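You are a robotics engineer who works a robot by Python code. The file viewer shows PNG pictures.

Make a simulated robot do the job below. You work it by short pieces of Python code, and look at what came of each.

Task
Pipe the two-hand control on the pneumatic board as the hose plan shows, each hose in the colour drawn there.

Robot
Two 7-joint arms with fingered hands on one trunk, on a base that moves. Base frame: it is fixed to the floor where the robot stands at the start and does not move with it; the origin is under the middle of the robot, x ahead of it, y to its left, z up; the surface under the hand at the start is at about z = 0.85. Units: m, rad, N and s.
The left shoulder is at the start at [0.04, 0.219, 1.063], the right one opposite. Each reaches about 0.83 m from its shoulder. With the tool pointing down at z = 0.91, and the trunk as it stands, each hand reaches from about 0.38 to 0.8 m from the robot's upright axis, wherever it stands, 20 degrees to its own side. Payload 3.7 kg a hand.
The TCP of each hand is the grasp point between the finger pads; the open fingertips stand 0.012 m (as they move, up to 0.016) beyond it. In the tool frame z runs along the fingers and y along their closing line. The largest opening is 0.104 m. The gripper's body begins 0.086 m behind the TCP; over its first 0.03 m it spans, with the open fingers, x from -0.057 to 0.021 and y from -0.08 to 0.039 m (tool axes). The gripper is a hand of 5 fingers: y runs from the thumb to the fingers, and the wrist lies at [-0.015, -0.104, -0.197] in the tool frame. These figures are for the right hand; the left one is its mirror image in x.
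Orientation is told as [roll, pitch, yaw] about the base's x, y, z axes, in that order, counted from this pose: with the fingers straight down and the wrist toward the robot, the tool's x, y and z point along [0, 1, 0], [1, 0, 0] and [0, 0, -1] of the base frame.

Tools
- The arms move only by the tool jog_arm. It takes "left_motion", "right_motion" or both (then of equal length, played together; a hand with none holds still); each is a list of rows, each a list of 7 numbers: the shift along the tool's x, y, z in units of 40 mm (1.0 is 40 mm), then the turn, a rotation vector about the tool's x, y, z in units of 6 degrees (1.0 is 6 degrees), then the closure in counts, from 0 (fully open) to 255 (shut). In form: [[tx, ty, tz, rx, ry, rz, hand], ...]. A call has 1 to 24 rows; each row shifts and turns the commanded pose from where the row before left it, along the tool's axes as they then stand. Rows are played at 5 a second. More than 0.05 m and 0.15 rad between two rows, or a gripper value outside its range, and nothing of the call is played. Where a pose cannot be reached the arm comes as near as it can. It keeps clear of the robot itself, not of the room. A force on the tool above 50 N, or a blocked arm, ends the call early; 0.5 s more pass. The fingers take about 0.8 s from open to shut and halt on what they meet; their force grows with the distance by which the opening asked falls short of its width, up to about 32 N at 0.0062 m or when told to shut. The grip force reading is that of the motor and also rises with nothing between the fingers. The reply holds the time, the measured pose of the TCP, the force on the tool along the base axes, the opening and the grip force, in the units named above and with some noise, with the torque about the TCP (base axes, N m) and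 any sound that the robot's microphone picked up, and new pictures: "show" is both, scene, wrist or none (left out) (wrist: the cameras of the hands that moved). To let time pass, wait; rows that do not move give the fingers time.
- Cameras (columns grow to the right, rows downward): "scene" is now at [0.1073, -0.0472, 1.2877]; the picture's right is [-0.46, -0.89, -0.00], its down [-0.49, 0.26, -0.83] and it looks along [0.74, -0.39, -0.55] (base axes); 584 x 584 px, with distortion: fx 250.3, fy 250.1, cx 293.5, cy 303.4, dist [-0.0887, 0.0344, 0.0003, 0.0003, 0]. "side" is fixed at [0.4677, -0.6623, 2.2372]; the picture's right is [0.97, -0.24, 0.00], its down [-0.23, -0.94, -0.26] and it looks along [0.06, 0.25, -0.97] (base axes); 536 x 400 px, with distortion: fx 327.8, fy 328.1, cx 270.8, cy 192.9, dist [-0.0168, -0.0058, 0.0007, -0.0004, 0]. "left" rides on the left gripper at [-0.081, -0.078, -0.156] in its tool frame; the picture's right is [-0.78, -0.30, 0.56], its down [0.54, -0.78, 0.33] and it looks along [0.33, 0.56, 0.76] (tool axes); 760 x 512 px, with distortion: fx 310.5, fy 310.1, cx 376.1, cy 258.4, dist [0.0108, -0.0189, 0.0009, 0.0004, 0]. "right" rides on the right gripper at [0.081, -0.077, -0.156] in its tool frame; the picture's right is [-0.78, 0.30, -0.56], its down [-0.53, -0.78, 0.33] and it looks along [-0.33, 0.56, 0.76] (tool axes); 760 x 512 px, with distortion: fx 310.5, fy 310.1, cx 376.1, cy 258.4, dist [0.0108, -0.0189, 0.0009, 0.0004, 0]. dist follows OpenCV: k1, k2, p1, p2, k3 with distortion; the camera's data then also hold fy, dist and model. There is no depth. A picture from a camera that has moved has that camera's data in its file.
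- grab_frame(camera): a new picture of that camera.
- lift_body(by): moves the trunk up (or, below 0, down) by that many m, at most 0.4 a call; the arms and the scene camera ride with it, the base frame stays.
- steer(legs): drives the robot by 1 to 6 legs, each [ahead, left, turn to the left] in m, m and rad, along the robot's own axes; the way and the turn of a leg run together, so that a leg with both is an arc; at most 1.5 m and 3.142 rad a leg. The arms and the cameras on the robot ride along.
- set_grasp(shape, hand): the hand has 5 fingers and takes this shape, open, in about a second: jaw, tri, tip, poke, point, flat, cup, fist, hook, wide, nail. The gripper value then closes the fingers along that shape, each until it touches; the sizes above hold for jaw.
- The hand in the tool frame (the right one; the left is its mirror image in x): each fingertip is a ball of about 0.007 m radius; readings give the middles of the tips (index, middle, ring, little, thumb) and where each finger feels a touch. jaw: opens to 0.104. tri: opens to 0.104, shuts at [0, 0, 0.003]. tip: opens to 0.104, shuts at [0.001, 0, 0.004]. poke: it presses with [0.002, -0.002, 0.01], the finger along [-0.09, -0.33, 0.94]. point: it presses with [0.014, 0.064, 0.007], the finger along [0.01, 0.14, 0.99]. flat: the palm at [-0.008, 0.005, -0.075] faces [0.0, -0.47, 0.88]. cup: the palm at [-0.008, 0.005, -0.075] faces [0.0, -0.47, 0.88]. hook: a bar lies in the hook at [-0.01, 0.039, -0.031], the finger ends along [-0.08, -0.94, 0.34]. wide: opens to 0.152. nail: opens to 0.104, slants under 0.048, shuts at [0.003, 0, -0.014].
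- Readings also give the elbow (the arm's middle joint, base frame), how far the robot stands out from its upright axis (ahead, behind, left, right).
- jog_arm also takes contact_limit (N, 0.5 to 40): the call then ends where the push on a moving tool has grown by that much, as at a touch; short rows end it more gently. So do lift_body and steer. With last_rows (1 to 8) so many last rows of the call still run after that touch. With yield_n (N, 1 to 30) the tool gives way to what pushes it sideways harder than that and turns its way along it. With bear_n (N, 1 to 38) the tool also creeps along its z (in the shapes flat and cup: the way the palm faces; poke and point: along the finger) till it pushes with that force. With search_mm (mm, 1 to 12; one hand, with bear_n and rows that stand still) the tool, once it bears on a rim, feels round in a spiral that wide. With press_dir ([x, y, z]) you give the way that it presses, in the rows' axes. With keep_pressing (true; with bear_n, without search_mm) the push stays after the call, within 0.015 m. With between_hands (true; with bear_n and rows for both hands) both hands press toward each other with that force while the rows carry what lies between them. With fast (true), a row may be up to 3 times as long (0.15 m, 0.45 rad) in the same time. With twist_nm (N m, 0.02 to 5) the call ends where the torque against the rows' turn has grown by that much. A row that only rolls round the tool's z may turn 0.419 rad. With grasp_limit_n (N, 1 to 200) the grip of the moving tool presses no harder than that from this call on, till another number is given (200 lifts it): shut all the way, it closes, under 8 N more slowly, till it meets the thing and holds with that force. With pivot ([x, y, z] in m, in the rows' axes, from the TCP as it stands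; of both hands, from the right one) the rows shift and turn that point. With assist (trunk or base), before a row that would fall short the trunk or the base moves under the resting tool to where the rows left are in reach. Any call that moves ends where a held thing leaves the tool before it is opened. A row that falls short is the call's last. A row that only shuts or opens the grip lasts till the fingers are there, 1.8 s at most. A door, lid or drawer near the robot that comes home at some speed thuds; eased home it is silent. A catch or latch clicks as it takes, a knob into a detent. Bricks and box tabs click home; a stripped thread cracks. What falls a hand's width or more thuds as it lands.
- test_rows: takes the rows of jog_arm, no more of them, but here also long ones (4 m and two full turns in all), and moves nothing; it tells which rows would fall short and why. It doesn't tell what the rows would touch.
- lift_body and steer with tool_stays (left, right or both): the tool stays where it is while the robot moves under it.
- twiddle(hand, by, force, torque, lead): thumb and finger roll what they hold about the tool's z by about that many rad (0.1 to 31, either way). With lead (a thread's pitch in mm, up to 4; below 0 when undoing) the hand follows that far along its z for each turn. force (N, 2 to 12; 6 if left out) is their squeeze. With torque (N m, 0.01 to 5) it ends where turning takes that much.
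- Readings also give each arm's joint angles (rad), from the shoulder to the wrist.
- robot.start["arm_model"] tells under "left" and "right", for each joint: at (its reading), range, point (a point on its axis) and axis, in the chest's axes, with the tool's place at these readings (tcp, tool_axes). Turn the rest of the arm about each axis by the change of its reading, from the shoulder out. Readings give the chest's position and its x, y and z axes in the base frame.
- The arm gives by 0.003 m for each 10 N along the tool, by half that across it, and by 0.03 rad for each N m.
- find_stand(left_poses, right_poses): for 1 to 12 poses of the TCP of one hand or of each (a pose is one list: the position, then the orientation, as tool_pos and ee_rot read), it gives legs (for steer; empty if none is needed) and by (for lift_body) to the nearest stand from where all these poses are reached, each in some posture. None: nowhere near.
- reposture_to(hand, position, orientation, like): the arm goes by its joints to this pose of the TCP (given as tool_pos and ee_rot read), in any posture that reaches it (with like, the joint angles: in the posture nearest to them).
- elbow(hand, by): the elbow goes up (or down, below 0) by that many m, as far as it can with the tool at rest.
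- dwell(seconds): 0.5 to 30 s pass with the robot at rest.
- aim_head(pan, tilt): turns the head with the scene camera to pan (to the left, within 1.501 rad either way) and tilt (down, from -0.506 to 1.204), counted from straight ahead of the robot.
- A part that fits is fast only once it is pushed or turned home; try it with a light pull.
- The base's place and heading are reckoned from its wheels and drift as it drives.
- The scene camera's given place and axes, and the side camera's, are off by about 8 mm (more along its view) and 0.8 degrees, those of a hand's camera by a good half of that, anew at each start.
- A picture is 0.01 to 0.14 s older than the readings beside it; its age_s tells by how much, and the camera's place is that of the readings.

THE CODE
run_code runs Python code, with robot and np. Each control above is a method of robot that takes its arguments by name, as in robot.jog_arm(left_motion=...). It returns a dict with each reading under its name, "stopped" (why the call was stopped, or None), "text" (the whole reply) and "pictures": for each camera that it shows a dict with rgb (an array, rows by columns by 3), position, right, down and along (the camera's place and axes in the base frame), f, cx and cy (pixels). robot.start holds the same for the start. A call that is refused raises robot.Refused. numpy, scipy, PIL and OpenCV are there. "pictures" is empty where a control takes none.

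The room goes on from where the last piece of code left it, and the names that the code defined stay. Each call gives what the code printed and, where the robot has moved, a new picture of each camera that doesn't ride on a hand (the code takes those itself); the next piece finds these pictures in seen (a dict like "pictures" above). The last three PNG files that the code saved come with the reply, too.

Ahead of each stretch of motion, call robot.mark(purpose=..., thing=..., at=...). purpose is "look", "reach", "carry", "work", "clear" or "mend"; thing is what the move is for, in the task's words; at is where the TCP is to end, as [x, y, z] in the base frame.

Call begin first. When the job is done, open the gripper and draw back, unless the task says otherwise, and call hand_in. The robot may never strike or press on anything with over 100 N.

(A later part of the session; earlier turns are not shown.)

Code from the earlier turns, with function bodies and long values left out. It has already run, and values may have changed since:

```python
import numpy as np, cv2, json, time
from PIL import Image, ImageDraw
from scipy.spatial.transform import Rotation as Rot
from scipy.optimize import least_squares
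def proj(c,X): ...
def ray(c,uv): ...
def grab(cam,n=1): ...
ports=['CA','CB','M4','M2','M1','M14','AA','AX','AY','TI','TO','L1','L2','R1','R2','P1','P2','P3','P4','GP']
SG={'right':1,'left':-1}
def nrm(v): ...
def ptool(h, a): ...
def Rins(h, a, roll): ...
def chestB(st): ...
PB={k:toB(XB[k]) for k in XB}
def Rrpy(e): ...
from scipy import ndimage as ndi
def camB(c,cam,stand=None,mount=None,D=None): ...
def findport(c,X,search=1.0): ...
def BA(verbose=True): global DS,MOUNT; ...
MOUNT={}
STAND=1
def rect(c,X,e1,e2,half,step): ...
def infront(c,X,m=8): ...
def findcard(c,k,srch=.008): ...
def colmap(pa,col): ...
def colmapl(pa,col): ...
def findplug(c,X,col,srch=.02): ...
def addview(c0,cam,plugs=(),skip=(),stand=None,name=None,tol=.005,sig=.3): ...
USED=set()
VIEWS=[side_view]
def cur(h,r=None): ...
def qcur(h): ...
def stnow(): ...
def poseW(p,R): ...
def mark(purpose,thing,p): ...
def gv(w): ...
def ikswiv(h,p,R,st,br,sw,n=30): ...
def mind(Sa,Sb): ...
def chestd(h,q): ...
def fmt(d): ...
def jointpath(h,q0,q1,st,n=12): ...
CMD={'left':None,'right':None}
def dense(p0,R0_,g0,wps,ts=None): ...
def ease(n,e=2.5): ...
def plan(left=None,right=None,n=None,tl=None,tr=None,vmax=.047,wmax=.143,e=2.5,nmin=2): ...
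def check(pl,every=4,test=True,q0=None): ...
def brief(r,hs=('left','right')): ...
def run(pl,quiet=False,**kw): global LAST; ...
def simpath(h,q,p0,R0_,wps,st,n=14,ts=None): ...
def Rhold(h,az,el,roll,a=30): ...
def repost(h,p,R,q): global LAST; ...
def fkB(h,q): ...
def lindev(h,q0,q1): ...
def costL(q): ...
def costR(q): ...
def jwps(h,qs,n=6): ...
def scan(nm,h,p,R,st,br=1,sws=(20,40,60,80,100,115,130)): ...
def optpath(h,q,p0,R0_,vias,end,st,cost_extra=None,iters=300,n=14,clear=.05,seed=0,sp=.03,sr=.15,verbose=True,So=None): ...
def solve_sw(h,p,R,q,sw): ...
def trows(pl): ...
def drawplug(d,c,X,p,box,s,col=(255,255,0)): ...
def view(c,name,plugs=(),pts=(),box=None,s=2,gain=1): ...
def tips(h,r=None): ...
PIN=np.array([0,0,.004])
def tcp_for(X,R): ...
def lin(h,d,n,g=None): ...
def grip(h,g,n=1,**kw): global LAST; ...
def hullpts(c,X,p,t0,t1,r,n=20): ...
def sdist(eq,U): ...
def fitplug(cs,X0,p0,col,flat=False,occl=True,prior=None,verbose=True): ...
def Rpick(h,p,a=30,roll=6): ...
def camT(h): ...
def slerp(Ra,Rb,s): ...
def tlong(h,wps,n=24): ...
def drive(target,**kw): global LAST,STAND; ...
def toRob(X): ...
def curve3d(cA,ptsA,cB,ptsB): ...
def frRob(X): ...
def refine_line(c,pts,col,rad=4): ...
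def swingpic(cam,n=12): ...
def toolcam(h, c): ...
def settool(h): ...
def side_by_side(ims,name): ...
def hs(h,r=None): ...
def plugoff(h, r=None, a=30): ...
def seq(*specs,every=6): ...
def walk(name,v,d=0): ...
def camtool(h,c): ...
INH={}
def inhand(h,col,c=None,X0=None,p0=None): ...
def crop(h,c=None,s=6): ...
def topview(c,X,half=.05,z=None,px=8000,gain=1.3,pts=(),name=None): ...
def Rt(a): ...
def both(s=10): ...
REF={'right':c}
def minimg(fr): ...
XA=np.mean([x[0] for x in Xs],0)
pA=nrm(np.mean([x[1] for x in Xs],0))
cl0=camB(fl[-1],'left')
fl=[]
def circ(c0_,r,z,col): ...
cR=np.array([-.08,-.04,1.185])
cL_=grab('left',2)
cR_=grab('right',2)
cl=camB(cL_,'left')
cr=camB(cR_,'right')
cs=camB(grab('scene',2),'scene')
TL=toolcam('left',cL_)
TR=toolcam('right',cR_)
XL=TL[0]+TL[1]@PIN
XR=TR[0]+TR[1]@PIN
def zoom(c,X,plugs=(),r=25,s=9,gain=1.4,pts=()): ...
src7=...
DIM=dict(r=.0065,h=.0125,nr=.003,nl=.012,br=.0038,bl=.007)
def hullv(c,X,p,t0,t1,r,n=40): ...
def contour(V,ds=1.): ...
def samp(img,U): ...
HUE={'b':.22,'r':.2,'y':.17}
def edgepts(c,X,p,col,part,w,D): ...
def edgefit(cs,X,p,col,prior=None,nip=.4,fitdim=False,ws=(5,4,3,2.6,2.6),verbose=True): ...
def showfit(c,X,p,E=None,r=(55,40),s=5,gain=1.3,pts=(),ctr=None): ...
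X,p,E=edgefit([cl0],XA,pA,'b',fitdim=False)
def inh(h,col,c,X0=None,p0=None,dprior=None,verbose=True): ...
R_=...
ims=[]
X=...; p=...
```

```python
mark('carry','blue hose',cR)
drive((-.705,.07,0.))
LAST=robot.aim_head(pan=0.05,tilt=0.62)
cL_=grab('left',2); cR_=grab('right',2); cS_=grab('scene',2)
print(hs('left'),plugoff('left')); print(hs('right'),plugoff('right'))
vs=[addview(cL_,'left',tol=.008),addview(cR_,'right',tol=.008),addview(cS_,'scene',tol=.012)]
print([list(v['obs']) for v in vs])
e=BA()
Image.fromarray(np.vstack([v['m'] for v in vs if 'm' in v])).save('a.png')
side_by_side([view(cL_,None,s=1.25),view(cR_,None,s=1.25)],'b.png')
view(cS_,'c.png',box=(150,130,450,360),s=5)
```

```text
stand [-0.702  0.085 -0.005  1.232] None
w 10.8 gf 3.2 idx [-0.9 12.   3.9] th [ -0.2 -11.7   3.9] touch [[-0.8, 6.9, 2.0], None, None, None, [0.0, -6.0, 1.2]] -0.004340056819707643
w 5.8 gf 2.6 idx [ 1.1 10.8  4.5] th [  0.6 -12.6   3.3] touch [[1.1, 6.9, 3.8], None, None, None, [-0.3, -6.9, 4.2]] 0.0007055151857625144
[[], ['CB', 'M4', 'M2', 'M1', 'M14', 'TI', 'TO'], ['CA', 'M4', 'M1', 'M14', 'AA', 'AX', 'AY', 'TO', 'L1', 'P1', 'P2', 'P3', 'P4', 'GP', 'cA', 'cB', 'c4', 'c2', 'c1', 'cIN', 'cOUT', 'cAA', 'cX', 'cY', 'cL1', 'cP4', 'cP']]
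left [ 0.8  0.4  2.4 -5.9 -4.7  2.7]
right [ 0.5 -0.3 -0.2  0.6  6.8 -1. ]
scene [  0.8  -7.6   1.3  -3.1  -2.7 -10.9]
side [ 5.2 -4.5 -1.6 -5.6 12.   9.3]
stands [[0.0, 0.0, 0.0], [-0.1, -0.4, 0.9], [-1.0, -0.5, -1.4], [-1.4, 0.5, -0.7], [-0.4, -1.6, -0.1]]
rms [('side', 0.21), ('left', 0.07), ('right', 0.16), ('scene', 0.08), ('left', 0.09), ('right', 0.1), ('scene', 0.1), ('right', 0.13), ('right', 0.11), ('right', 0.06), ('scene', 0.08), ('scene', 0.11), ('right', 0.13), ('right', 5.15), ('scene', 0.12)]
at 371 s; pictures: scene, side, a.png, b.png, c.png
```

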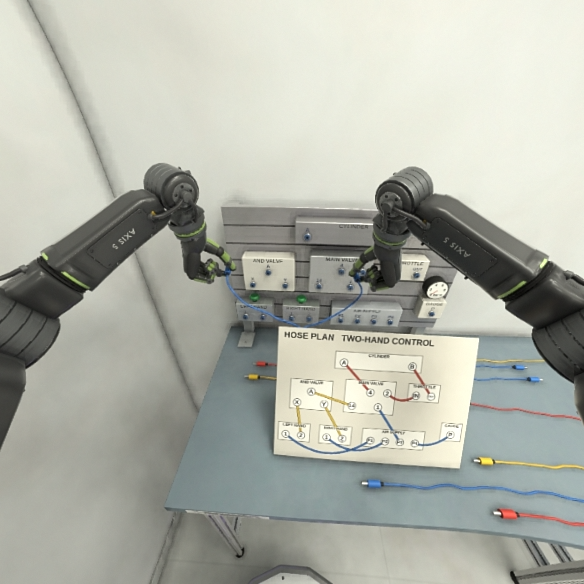

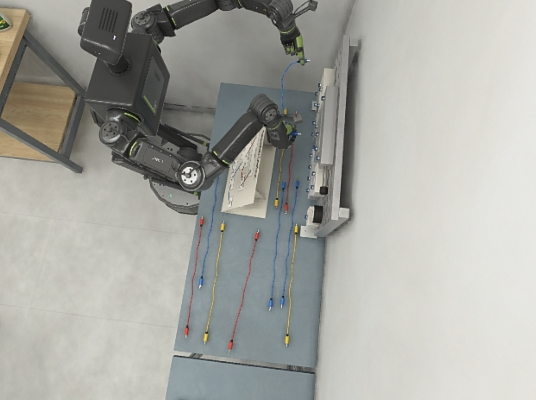

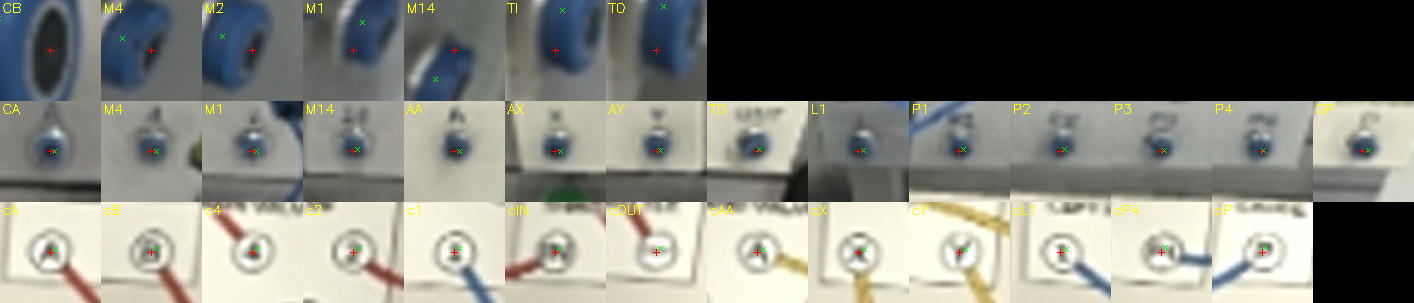

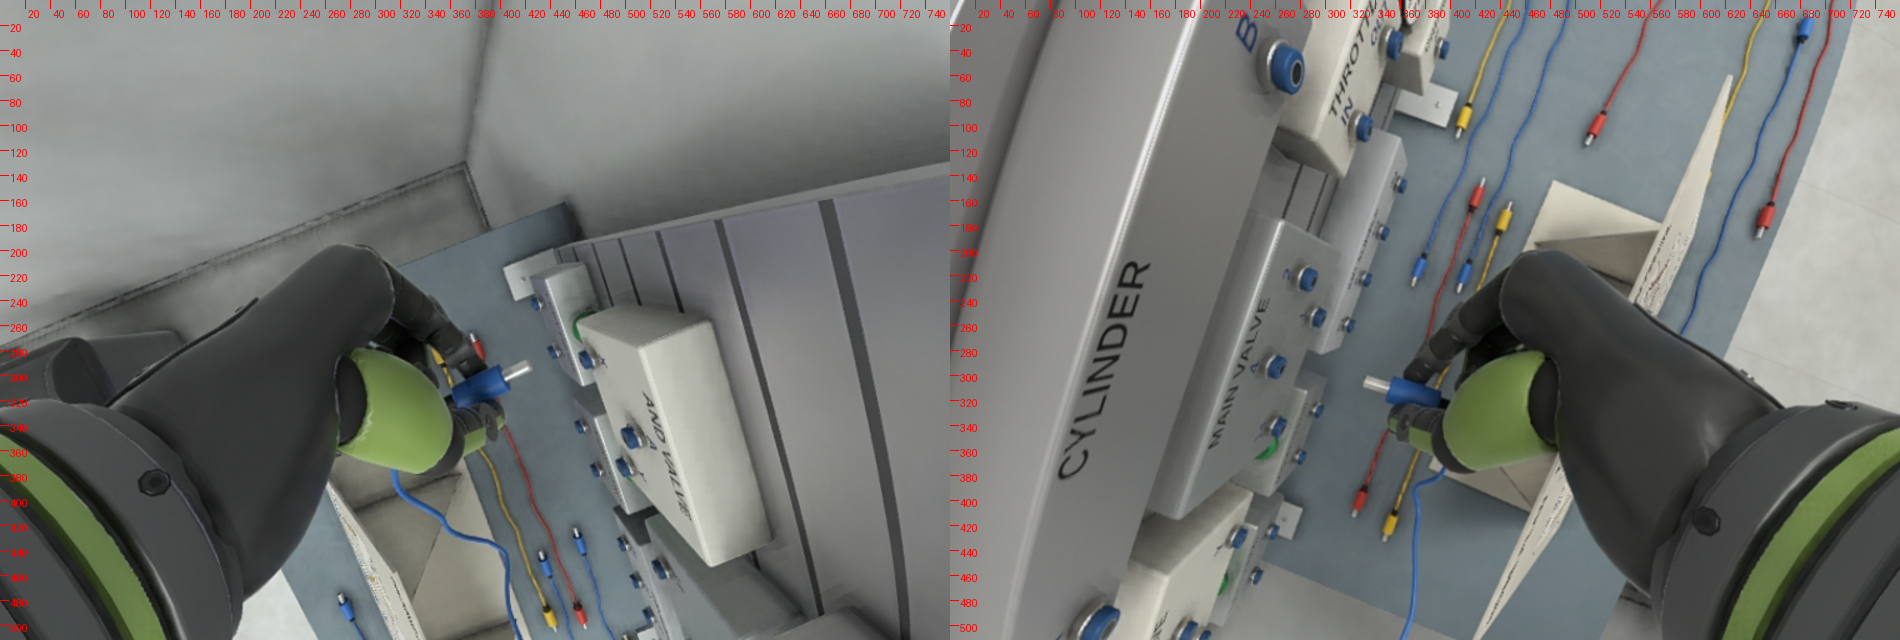

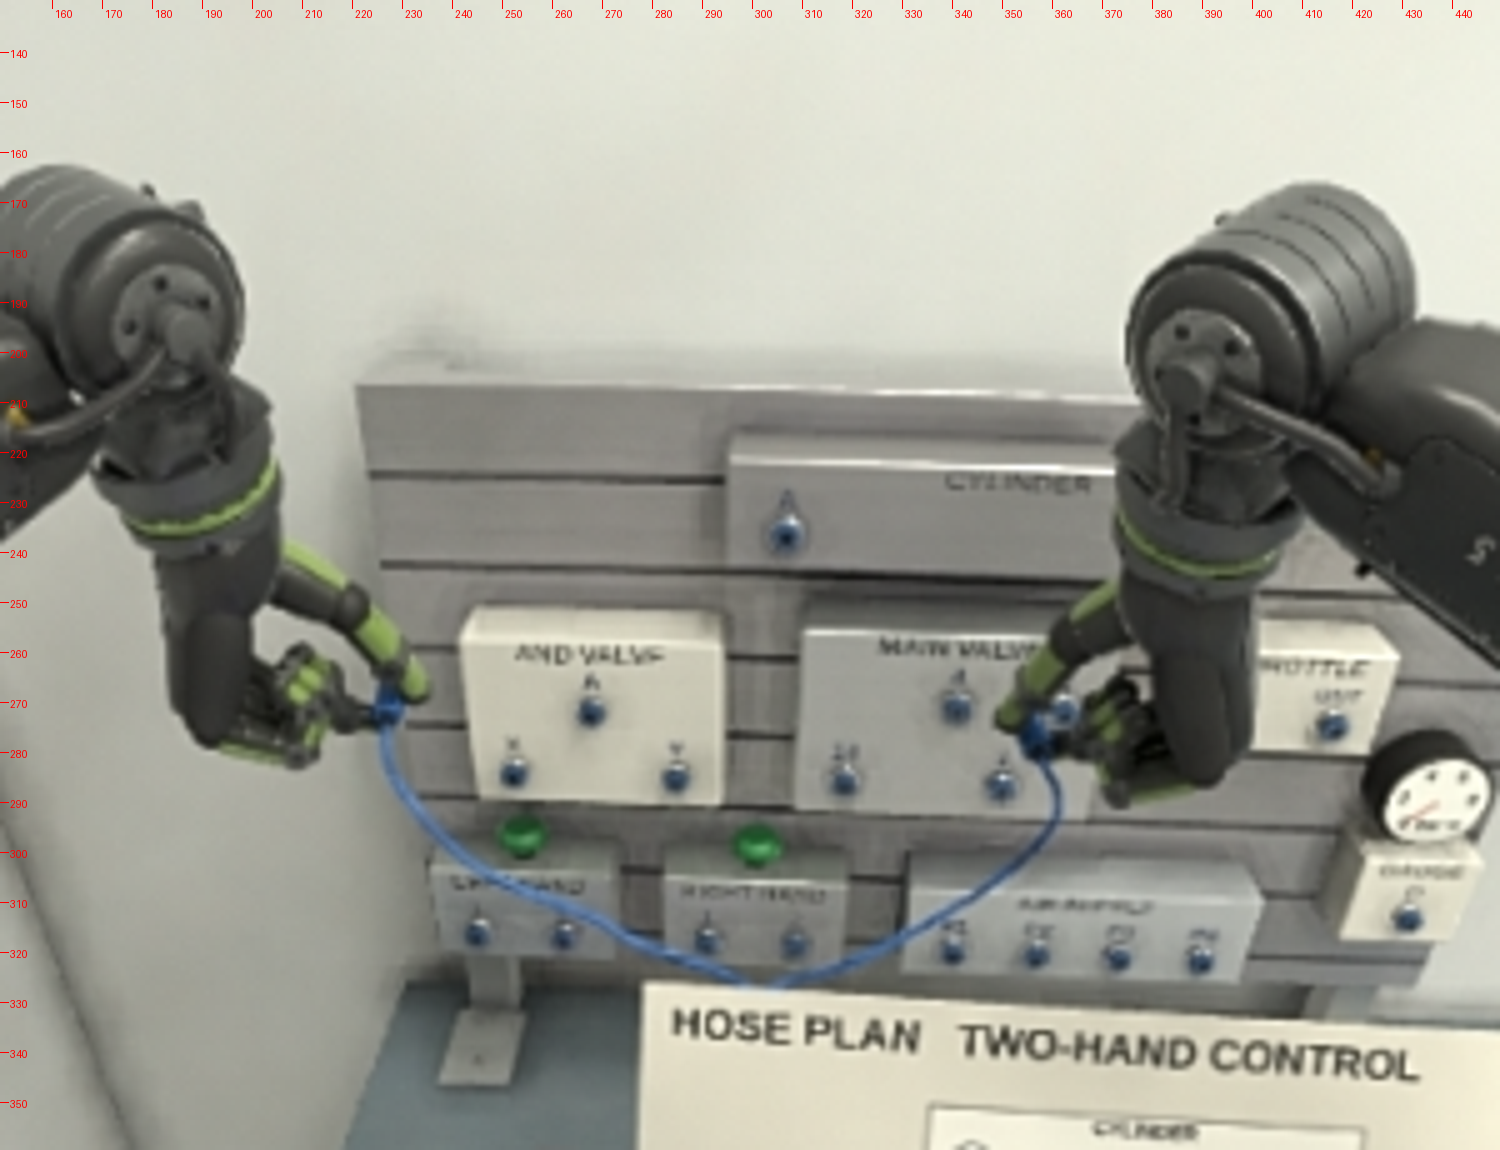

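```python
bad=[i for i,v in enumerate(VIEWS) if v is vs[1]]; VIEWS.pop(bad[0]); e=BA(False)
cr=camB(cR_,'right'); cl=camB(cL_,'left'); cs=camB(cS_,'scene')
def drawport(c,X,r=20,s=10,gain=1.3,D=None):
    D=D or PD; u=proj(c,X)[0].round(); box=np.array([u[0]-r,u[1]-r,u[0]+r,u[1]+r]); im=view(c,None,box=box,s=s,gain=gain); d=ImageDraw.Draw(im); ex=np.array([1.,0,0])
    for t0,t1,rr in ((0,D['t'],D['r']),(0,1e-5,D['h'])):
        V=(hullv(c,X,ex,t0,t1,rr)[0]+.5-box[:2])*s; d.line([tuple(v) for v in np.vstack([V,V[:1]])],fill=(255,255,0))
    return im
PD=dict(t=.005,r=.007,h=.003)
ims=[drawport(cr,PB['CB'],30,400/60)]+[drawport(cr,PB[k]) for k in ('M4','M2','M1','P1')]; ims2=[drawport(cr,PB['CA'],30,400/60)]+[drawport(cl,PB[k]) for k in ('AA','AX','L1','L2')]
Image.fromarray(np.vstack([np.hstack([np.array(i.resize((400,400))) for i in r_]) for r_ in (ims,ims2)])).save('a.png')
print({k:(PB[k]*1000).round(1).tolist() for k in ports})
```

```text
{'CA': [1.0, 85.4, 1237.4], 'CB': [1.8, -134.4, 1237.4], 'M4': [1.4, -7.3, 1145.6], 'M2': [1.6, -63.2, 1145.6], 'M1': [1.4, -37.3, 1097.7], 'M14': [1.1, 48.7, 1097.7], 'AA': [0.7, 185.6, 1135.6], 'AX': [0.5, 230.3, 1095.8], 'AY': [0.8, 140.5, 1095.7], 'TI': [1.9, -157.2, 1143.5], 'TO': [2.2, -207.2, 1143.5], 'L1': [0.5, 263.5, 980.6], 'L2': [0.6, 210.5, 981.0], 'R1': [0.9, 123.7, 980.8], 'R2': [1.1, 70.7, 980.8], 'P1': [1.4, -24.1, 981.1], 'P2': [1.7, -74.2, 980.8], 'P3': [1.8, -123.9, 981.1], 'P4': [2.0, -174.0, 981.0], 'GP': [2.5, -288.9, 1017.7]}
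at 371 s; pictures: a.png
```

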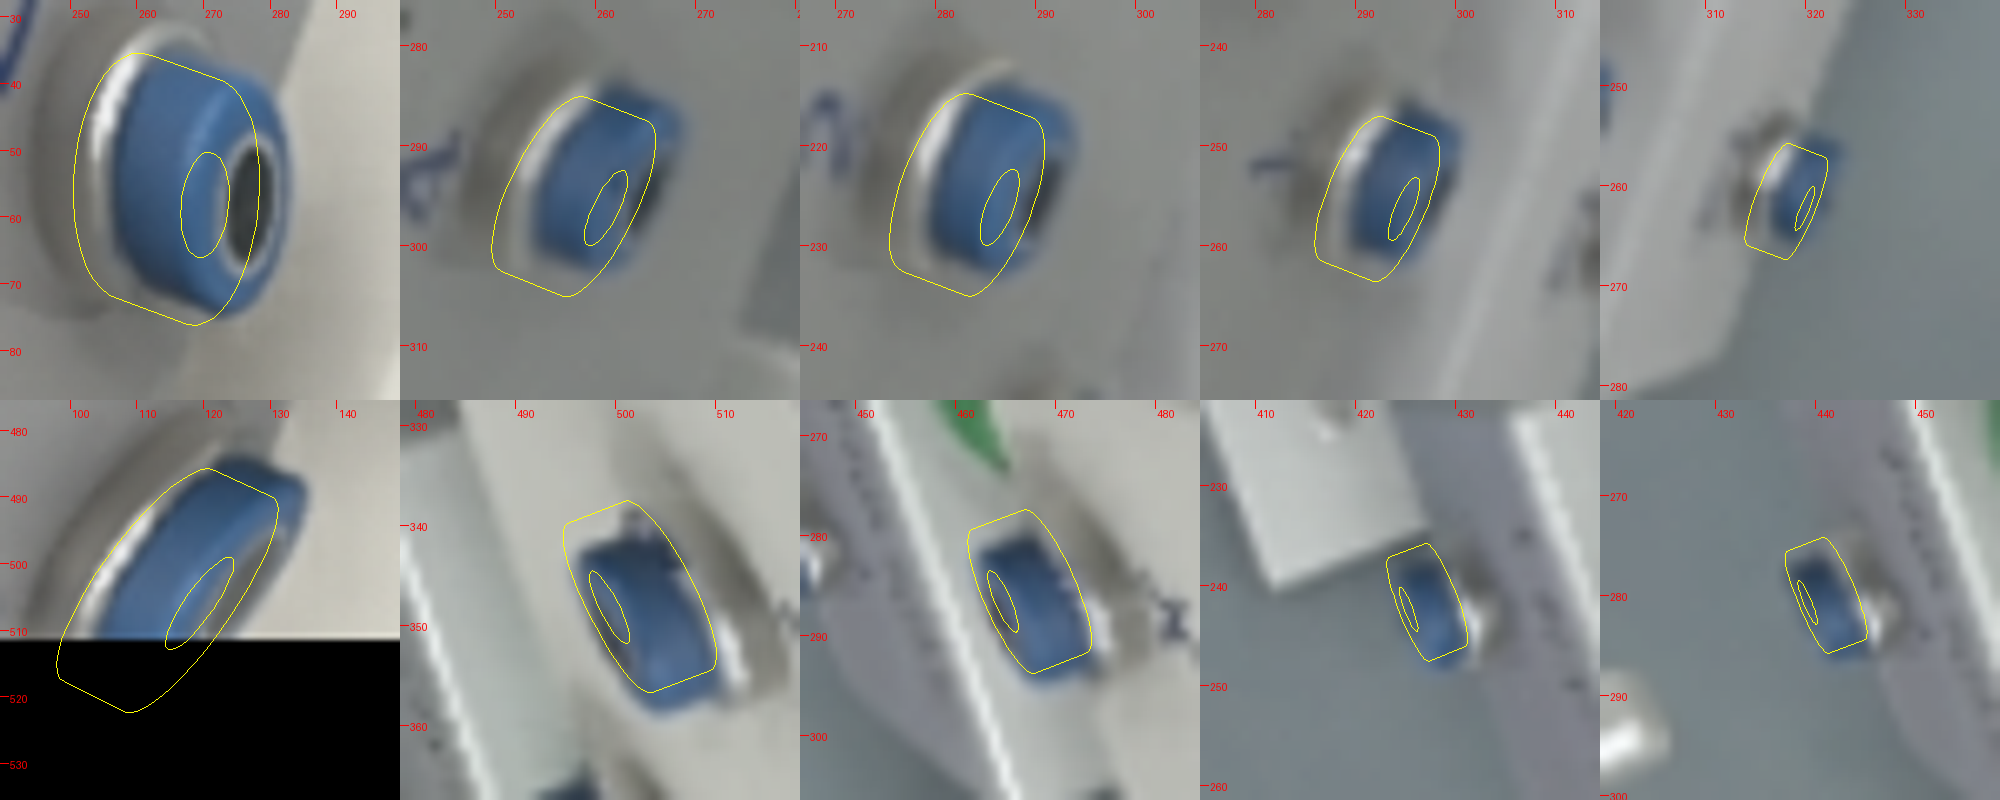

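```python
src8='''
PD=dict(t=.0045,r=.0069,h=.0032); EX=np.array([1.,0,0])
def porthull(c,X):
    from scipy.spatial import ConvexHull
    a=np.linspace(0,2*np.pi,32,endpoint=False); ring=np.c_[0*a,np.cos(a),np.sin(a)]
    P=proj(c,np.vstack([X+ring*(PD['r']-.0008),X+EX*.0008+ring*PD['r'],X+EX*PD['t']+ring*PD['r']])); H=ConvexHull(P); return P[H.vertices],H.equations
def findport2(c,X,srch=.005,qmin=.8):
    X=np.array(X)
    if not infront(c,X,6): return None
    V,eq=porthull(c,X); uv=proj(c,X)[0]; H,W=c['rgb'].shape[:2]; k=c['f']/np.linalg.norm(X-c['position']); m=int(srch*k)+4
    lo=np.floor(V.min(0)).astype(int)-m; hi=np.ceil(V.max(0)).astype(int)+m
    if (V.min(0)<2).any() or V[:,0].max()>W-3 or V[:,1].max()>H-3: return None
    lo=np.maximum(lo,0); hi=np.minimum(hi,[W,H]); xs,ys=np.meshgrid(np.arange(lo[0],hi[0]),np.arange(lo[1],hi[1])); U=np.c_[xs.ravel(),ys.ravel()].astype(float); px=c['rgb'][ys.ravel(),xs.ravel()]
    b=(px[:,2]-px[:,0])/(px.sum(1)+20); top=np.percentile(b,100-40*np.mean(sdist(eq,U)<0)); 
    if top<.11: return None
    eh=hullv(c,X,EX,0,1e-5,PD['h']+.0008)[1]
    def res(d,soft):
        s=sdist(eq,U-d); keep=1/(1+np.exp(np.clip(-(sdist(eh,U-d)-.7)/.5,-30,30)))
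        out=(s>1.2)&(s<3.5); b0=np.median(b[out]) if soft>.9 else res.b0; res.b0=b0
        sc=np.clip((b-b0)/(top-b0)*1.15,0,1); return (1/(1+np.exp(np.clip(s/soft*1.7,-30,30)))-sc)*keep*(sdist(eq,U-res.d0)<4+(m if soft>.9 else 0))
    best=None; res.d0=np.zeros(2); g=np.arange(-(m-3),m-2,max(1,(m-3)//4))
    for dx in g:
        for dy in g:
            e=(res(np.array([dx,dy],float),1.)**2).sum()
            if best is None or e<best[0]: best=(e,np.array([dx,dy],float))
    res.d0=best[1]; res(best[1],1.); s=least_squares(lambda d:res(d,.6),best[1],diff_step=None,max_nfev=15)
    area=(sdist(eq,U-s.x)<0).sum(); q=1-(s.fun**2).sum()/area
    findport2.q=q
    return uv+s.x if q>qmin else None
def addclose(c0,cam,skip=(),dmax=.45,name=None,sig=.4,srch=.005,add=True):
    c=camB(c0,cam); obs={}; ims=[]
    for k in ports:
        if k in skip or k in USED or np.linalg.norm(PB[k]-c['position'])>dmax or nrm(PB[k]-c['position'])[0]<.02: continue
        uv=findport2(c,PB[k],srch,.86)
        if uv is None: continue
        obs[k]=uv; X=c['position']+ray(c,uv)*np.linalg.norm(PB[k]-c['position']); r=int(c['f']*.013/np.linalg.norm(X-c['position']))+2
        im=drawport(c,X,r,160/(2*r)).resize((160,160)); ImageDraw.Draw(im).text((30,148),'%s %.2f %.1fmm'%(k,findport2.q,np.linalg.norm(X-PB[k])*1000),fill=(0,255,0)); ims.append(np.array(im))
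    v=dict(cam=cam,c={a:b for a,b in c0.items() if a!='raw'},obs=obs,stand=STAND,sig=sig)
    while len(ims)%12 or not ims: ims.append(np.zeros((160,160,3),np.uint8))
    v['m']=np.vstack([np.hstack(ims[i:i+12]) for i in range(0,len(ims),12)])
    if obs and add: VIEWS.append(v)
    return v
'''
open('lib8.py','w').write(src8); exec(src8)
vl=addclose(cL_,'left'); vr=addclose(cR_,'right')
Image.fromarray(np.vstack([vl['m'],vr['m']])).save('a.png')
```

```text
at 371 s; pictures: a.png
```

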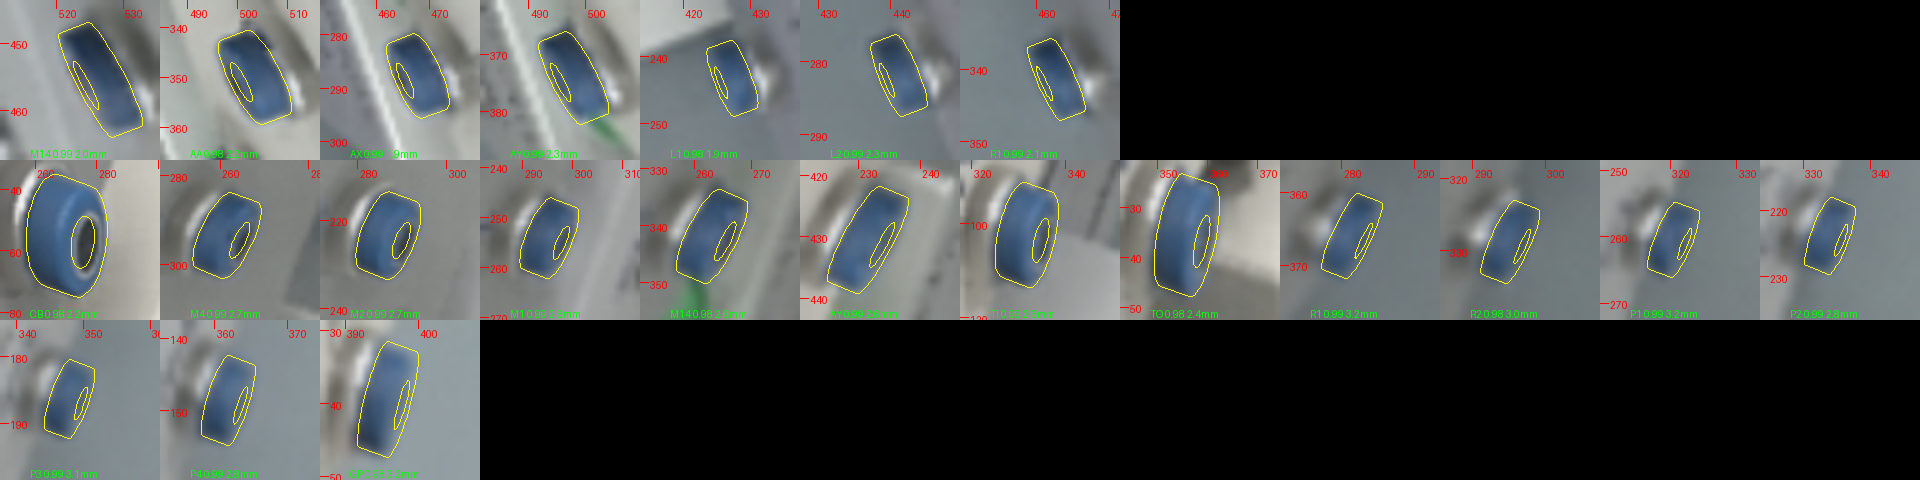

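```python
e=BA(); print((e[-3:]*1000).round(2))
print({k:(PB[k]*1000).round(1).tolist() for k in ports})
def camE(c0,cam,e): return camB(c0,cam,mount=MOUNT[cam]+e)
cs=camE(cS_,'scene',e[-3]); TL=toolcam('left',cL_); TR=toolcam('right',cR_)
R_=[inh('left','b',cL_),inh('right','b',cR_)]
ims=[]
for (X,p,im),T in ((R_[0],TL),(R_[1],TR)): ims+=[im.resize((550,400)),showfit(cs,T[0]+T[1]@X,T[1]@p,r=(10,10),s=20,gain=1.6)]
side_by_side(ims,'b.png')
```

```text
left [-0.1  0.5  3.  -5.5 -3.4  4.5]
right [-0.3 -0.8 -0.3 -1.   6.8  0.1]
scene [-0.3 -7.7  0.8 -4.1 -0.6 -9.4]
side [ 5.  -4.7 -1.1 -5.5 11.4 11.4]
stands [[0.0, 0.0, 0.0], [0.1, -0.8, 0.4], [-1.2, 0.6, -1.1], [-2.6, 1.3, -0.1], [1.6, -0.1, 1.6]]
rms [('side', 0.21), ('left', 0.07), ('right', 0.16), ('scene', 0.08), ('left', 0.09), ('right', 0.11), ('scene', 0.11), ('right', 0.12), ('right', 0.11), ('right', 0.05), ('scene', 0.08), ('scene', 0.12), ('right', 0.15), ('scene', 0.12), ('left', 0.13), ('right', 0.11)]
[[ 0.18  0.18 -0.01 -0.83  1.15  0.01]
 [-0.11 -0.11  0.23  0.38 -0.11  0.  ]
 [-0.19  0.01 -0.23 -0.21 -1.31  0.05]]
{'CA': [1.2, 85.0, 1237.4], 'CB': [1.7, -134.7, 1237.4], 'M4': [1.4, -7.7, 1145.5], 'M2': [1.5, -63.6, 1145.5], 'M1': [1.4, -37.7, 1097.7], 'M14': [1.2, 48.2, 1097.7], 'AA': [1.0, 185.0, 1135.6], 'AX': [0.9, 229.9, 1095.6], 'AY': [1.0, 140.0, 1095.7], 'TI': [1.7, -157.6, 1143.5], 'TO': [1.9, -207.6, 1143.4], 'L1': [0.9, 263.1, 980.4], 'L2': [0.8, 210.0, 980.9], 'R1': [1.0, 123.3, 980.6], 'R2': [1.1, 70.3, 980.6], 'P1': [1.3, -24.6, 981.0], 'P2': [1.5, -74.6, 980.6], 'P3': [1.5, -124.5, 980.9], 'P4': [1.7, -174.5, 980.9], 'GP': [2.0, -289.4, 1017.6]}
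  inh l [-5.  -1.6 -2.8] a 27.2 yaw 7.6 tip [-27.2   1.8   8.7] dist 183.8 n 40 40
  inh r [ 0.2 -0.4  2.3] a 30.9 yaw -0.1 tip [21.9 -0.4 15.3] dist 193.9 n 31 38
at 371 s; pictures: b.png
```

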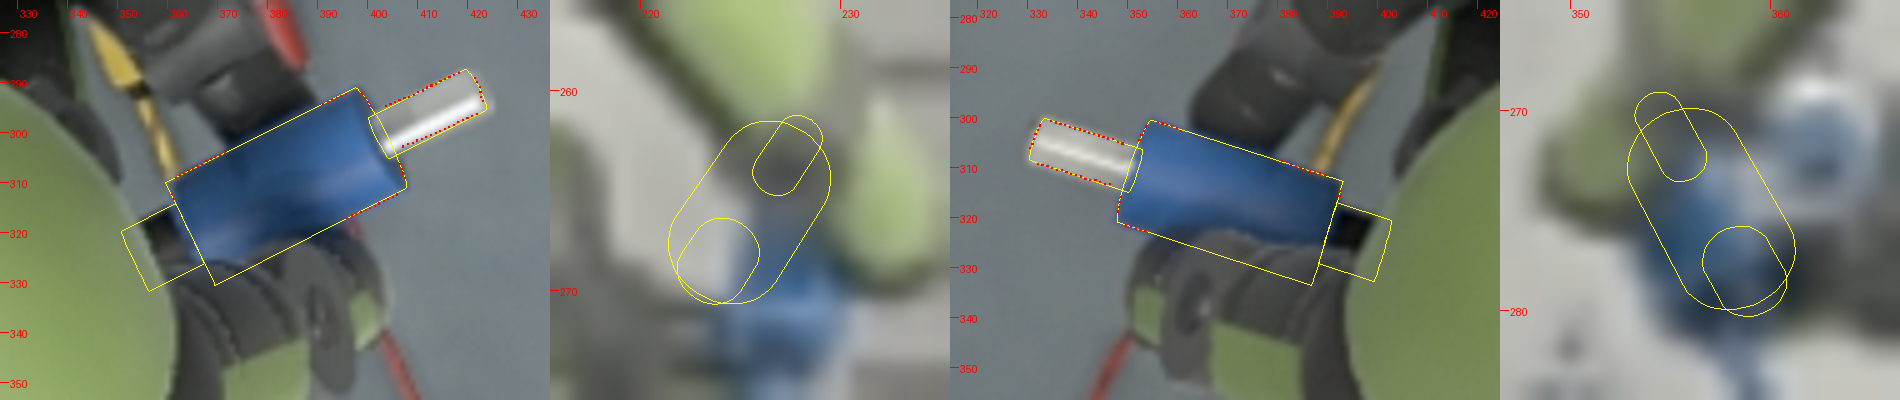

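```python
cS2=grab('scene',6); cs=camE(cS2,'scene',e[-3])
def zoomL(c,u,r=9,s=40,gain=1.5):
    box=np.array([u[0]-r,u[1]-r,u[0]+r,u[1]+r]); im=Image.fromarray(np.clip(255*(np.clip(c['rgb'],0,255)/255)**(1/gain),0,255).astype(np.uint8)).crop(tuple(box)).resize((2*r*s,2*r*s),Image.LANCZOS); d=ImageDraw.Draw(im)
    for x in range(box[0],box[2],2): d.text(((x+.5-box[0])*s-8,0),str(x),fill=(255,0,0)); d.line([(x+.5-box[0])*s,10,(x+.5-box[0])*s,18],fill=(255,0,0))
    for y in range(box[1],box[3],2): d.text((0,(y+.5-box[1])*s-5),str(y),fill=(255,0,0)); d.line([20,(y+.5-box[1])*s,28,(y+.5-box[1])*s],fill=(255,0,0))
    return im
side_by_side([zoomL(cs,(227,272)),zoomL(cs,(357,277))],'a.png')
csd=camB(grab('side',6),'side')
side_by_side([showfit(csd,T[0]+T[1]@X,T[1]@p,r=(16,14),s=22,gain=1.2) for (X,p,im),T in ((R_[0],TL),(R_[1],TR))],'b.png')
```

```text
at 371 s; pictures: a.png, b.png
```

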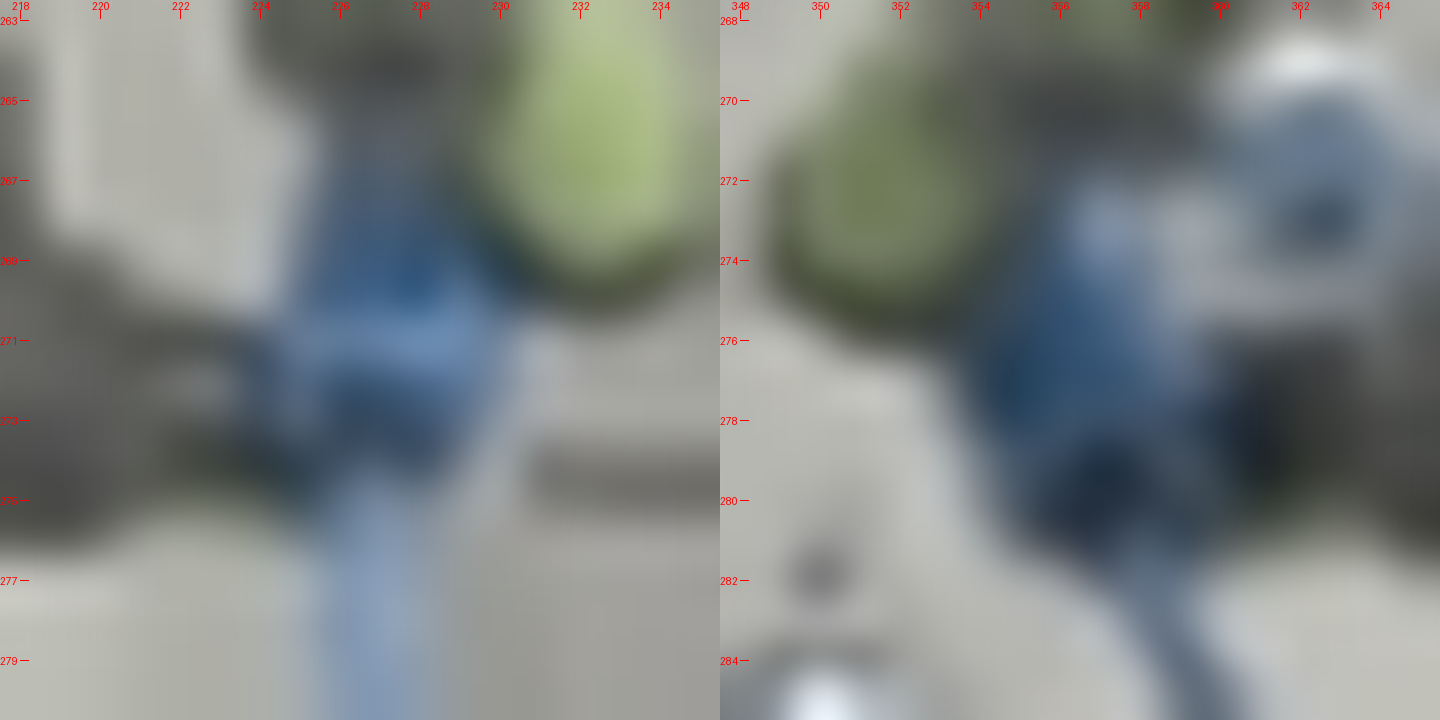

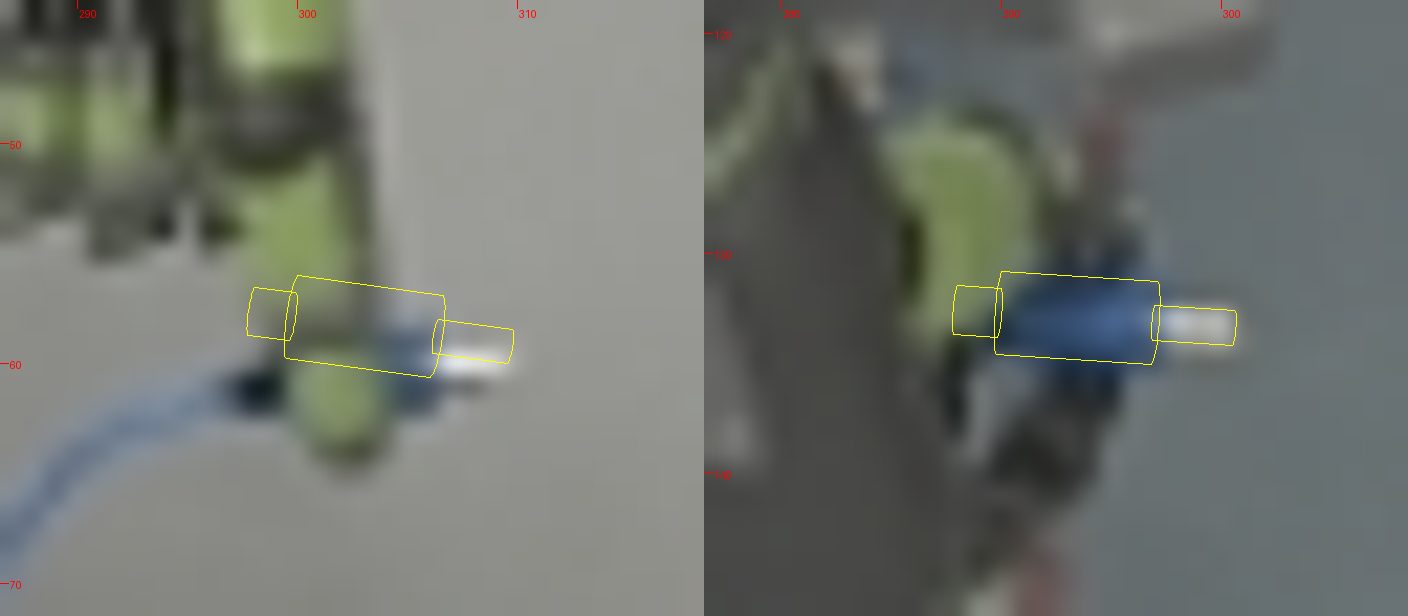

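```python
def jointfit(h,col,c,cons,a0=25,sig=.0012,X0=None):
    T=toolcam(h,c); ct=camtool(h,c)
    def pr(X,p):
        r=[]
        for cc,t,uv in cons:
            W=T[0]+T[1]@(X+p*t); r.append((proj(cc,W)[0]-uv)*np.linalg.norm(W-cc['position'])/cc['f']/sig*.6)
        return np.concatenate(r)
    X0=np.array([0,0,.004]) if X0 is None else X0; p0=ptool(h,a0)
    X,p=fitplug([ct],X0,p0,col,prior=lambda X,p:pr(X,p)*3,verbose=False)
    X,p,E=edgefit([ct],X,p,col,prior=pr,verbose=False,ws=(4,3,2.6,2.6))
    print('  joint',h[0],(X*1000).round(1),'a %.1f yaw %.1f'%(np.degrees(np.arctan2(p[2],p[0]*SG[h])),np.degrees(np.arcsin(p[1]))),'tip',((X+p*.0252)*1000).round(1),'dist %.1f'%(np.linalg.norm(X-ct['position'])*1000),'res mm',(pr(X,p)*sig/.6*1000).round(1))
    INH[h]=(X,p); return [showfit(ct,X,p,E[0],ctr=[0,0,.004],r=(50,40)),showfit(cs,T[0]+T[1]@X,T[1]@p,r=(10,10),s=20,gain=1.6),showfit(csd,T[0]+T[1]@X,T[1]@p,r=(10,10),s=20)]
i1=jointfit('left','b',cL_,[(cs,-.016,[226.9,273.6]),(csd,-.016,[297.8,61.1]),(csd,.019,[308,60.2])],15,X0=np.array([-.003,0,.002]))
i2=jointfit('right','b',cR_,[(cs,-.016,[357.6,279.8]),(csd,.019,[298.9,133.2]),(csd,0,[293.8,133.2])],28)
Image.fromarray(np.vstack([np.hstack([np.array(i) for i in r_]) for r_ in (i1,i2)])).save('a.png')
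```

```text
joint l [-1.6  2.8  5.5] a 13.2 yaw 0.5 tip [-26.1   3.   11.2] dist 193.7 res mm [-1.   0.6  3.  -0.3 -0.4 -0.4]
  joint r [-0.3  0.5  4.2] a 21.2 yaw -4.6 tip [23.1 -1.5 13.3] dist 196.1 res mm [ 0.5  0.3  0.1  0.1 -1.  -0.4]
at 371 s; pictures: a.png
```

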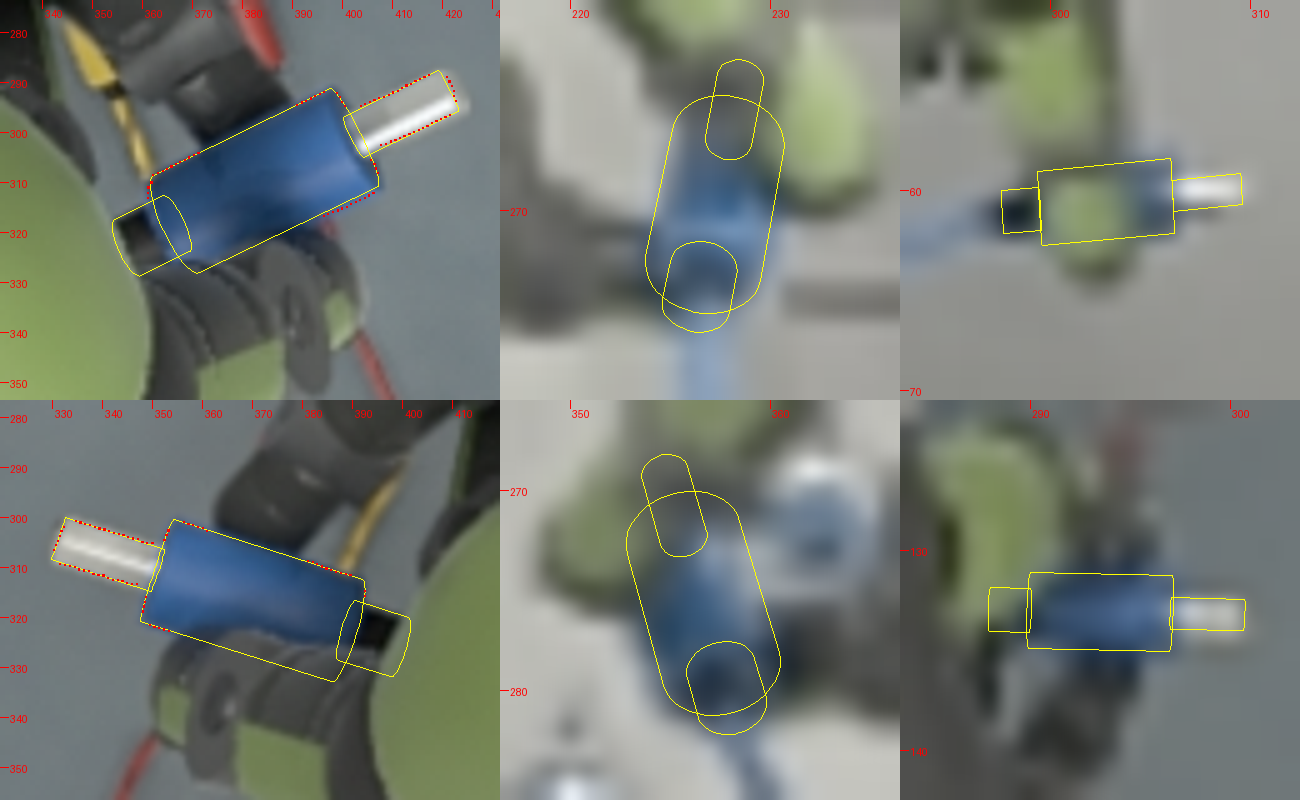

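```python
st=stnow(); t_,Rc=chestB(st)
def Rport(h,roll,da=0.,p=None):
    # tool axes that put the held plug along +x; da: hand leans back by that much more
    p=INH[h][1] if p is None else p
    a=np.degrees(np.arctan2(p[2],p[0]*SG[h])); R=Rins(h,a+da,roll); q=nrm([p[0],0,p[2]]); ax=np.cross(p,q)
    return R@Rot.from_rotvec(ax).as_matrix()
def tipT(h): return INH[h][0]+INH[h][1]*.0252
def at_port(h,k,R,gap,d=(0,0)): return PB[k]+[-gap,d[0],d[1]]-R@tipT(h)
CMD['left']=TL; CMD['right']=TR
RL1=Rport('left',52); RP1=Rport('right',36,8)
print((RL1@INH['left'][1]).round(3),(RP1@INH['right'][1]).round(3))
pls=seq(dict(left=[(at_port('left','L1',RL1,.03,(0,.08)),slerp(TL[1],RL1,.75)),(at_port('left','L1',RL1,.008),RL1)],right=[(at_port('right','P1',RP1,.022,(-.005,.1)),RP1),(at_port('right','P1',RP1,.01),RP1)],n=14),
        dict(left=[(at_port('left','L1',RL1,-.013),RL1)],right=[(at_port('right','P1',RP1,-.013),RP1)],n=3),every=7)
```

```text
[ 1.  0. -0.] [ 0.99  -0.082  0.113]
rows 14
   7 l [-0.06  0.27  1.09] [ 1.46  0.6  -1.18  1.19 -1.76  1.54 -0.83] sw 71
   7 r [-0.05 -0.03  1.09] [ 1.54  0.38 -1.34  1.22 -1.99  1.59 -0.41] sw 78
   14 l [-0.04  0.27  0.99] [ 1.33  0.49 -1.19  0.89 -1.74  1.38 -1.07] sw 71
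   14 r [-0.04 -0.02  0.98] [ 1.38  0.34 -1.4   1.13 -2.09  1.41 -0.4 ] sw 80
left card 0.152 gus 0.212 board 0.034 table 0.113 wall 0.086 other 0.240 chest 0.154 -err -0.000 lim 0.293
right card 0.019 gus 0.106 board 0.023 table 0.113 wall 0.130 other 0.240 chest 0.135 -err -0.000 lim 0.278
['every row is in reach']
rows 3
   3 l [-0.01  0.27  0.99] [ 1.37  0.39 -1.18  0.68 -1.74  1.37 -1.18] sw 70
   3 r [-0.01 -0.02  0.98] [ 1.4   0.27 -1.4   0.96 -2.07  1.37 -0.49] sw 79
left card 0.179 gus 0.215 board 0.013 table 0.113 wall 0.065 other 0.247 chest 0.143 -err -0.000 lim 0.632
right card 0.019 gus 0.109 board 0.000 table 0.113 wall 0.107 other 0.247 chest 0.127 -err -0.000 lim 0.609
at 371 s; pictures: scene, side
```

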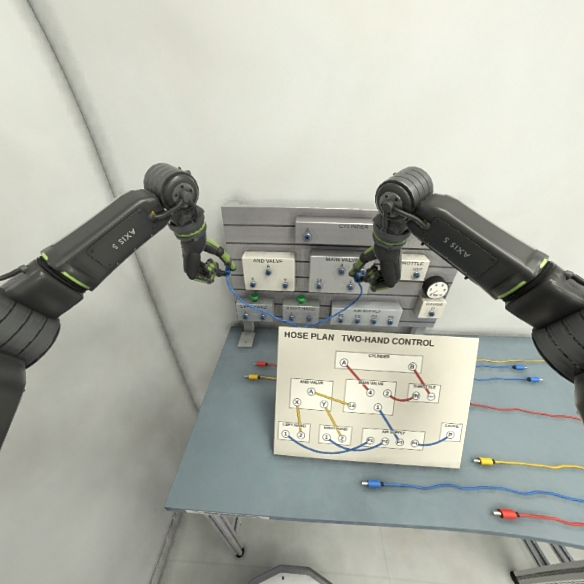

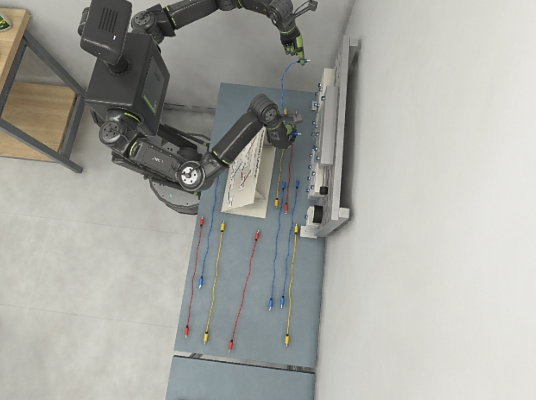

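```python
mark('carry','blue hose plug to left hand valve port 1',pls[0]['left']['P'][-1])
run(pls[0]); print(hs('left'),plugoff('left')); print(hs('right'),plugoff('right'))
cL_=grab('left',2); cR_=grab('right',2); cS_=grab('scene',3); cD_=grab('side',3)
TL=toolcam('left',cL_); TR=toolcam('right',cR_); cl=camB(cL_,'left'); cr=camB(cR_,'right'); cs=camE(cS_,'scene',e[-3]); csd=camB(cD_,'side')
def portview(h,k,c,T,r=(55,40),s=6):
    X,p=INH[h]; W=T[0]+T[1]@X; P=T[1]@p; ctr=(W+PB[k])/2
    im=showfit(c,W,P,r=r,s=s,ctr=ctr,gain=1.4); u=proj(c,ctr)[0].round(); b=np.array([u[0]-r[0],u[1]-r[1]]); d=ImageDraw.Draw(im)
    for V in (porthull(c,PB[k])[0],hullv(c,PB[k],EX,0,1e-5,PD['h'])[0]):
        V=(V+.5-b)*s; d.line([tuple(v) for v in np.vstack([V,V[:1]])],fill=(0,255,0))
    return im
rows=[]
for h,k,c,T in (('left','L1',cl,TL),('right','P1',cr,TR)):
    rows.append(np.hstack([np.array(i) for i in (portview(h,k,c,T),portview(h,k,cs,T,(12,12),20),portview(h,k,csd,T,(12,12),20))]))
    print(h,'tip-port',((T[0]+T[1]@tipT(h)-PB[k])*1000).round(1))
Image.fromarray(np.vstack(rows)).save('a.png')
```

```text
! left joints allow a turn about the tool's z of: [1.396, -0.349]
  ! right joints allow a turn about the tool's z of: [1.047, -1.222]
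l p [-33.9 264.7 985. ] F [ 0.4 -0.6  0.3] T [ 0.02 -0.02 -0.01] w 0.0108 gf 3 q [ 1.33  0.49 -1.19  0.9  -1.74  1.37 -1.06] sw 71 dev [ 1.3 -0.6 -0.6] 0.3deg
r p [-34.2 -23.2 981.5] F [-0.2  0.5 -1.5] T [ 0.   -0.01 -0.02] w 0.0058 gf 3 q [ 1.4   0.33 -1.41  1.13 -2.08  1.4  -0.4 ] sw 80 dev [ 1.3  1.2 -0.2] 0.1deg
w 10.8 gf 3.0 idx [-0.9 12.   3.9] th [ -0.2 -11.7   3.9] touch [[-1.6, 7.4, 1.8], None, None, None, [-0.2, -6.2, 0.9]] -0.005396297614302609
w 5.8 gf 3.0 idx [ 1.1 10.8  4.5] th [  0.6 -12.6   3.3] touch [[0.9, 7.2, 4.4], None, None, None, [0.2, -6.6, 4.4]] 0.001320028759001252
left tip-port [-6.2  0.5 -0. ]
right tip-port [-9.3  2.8 -0. ]
at 375 s; pictures: scene, side, a.png
```

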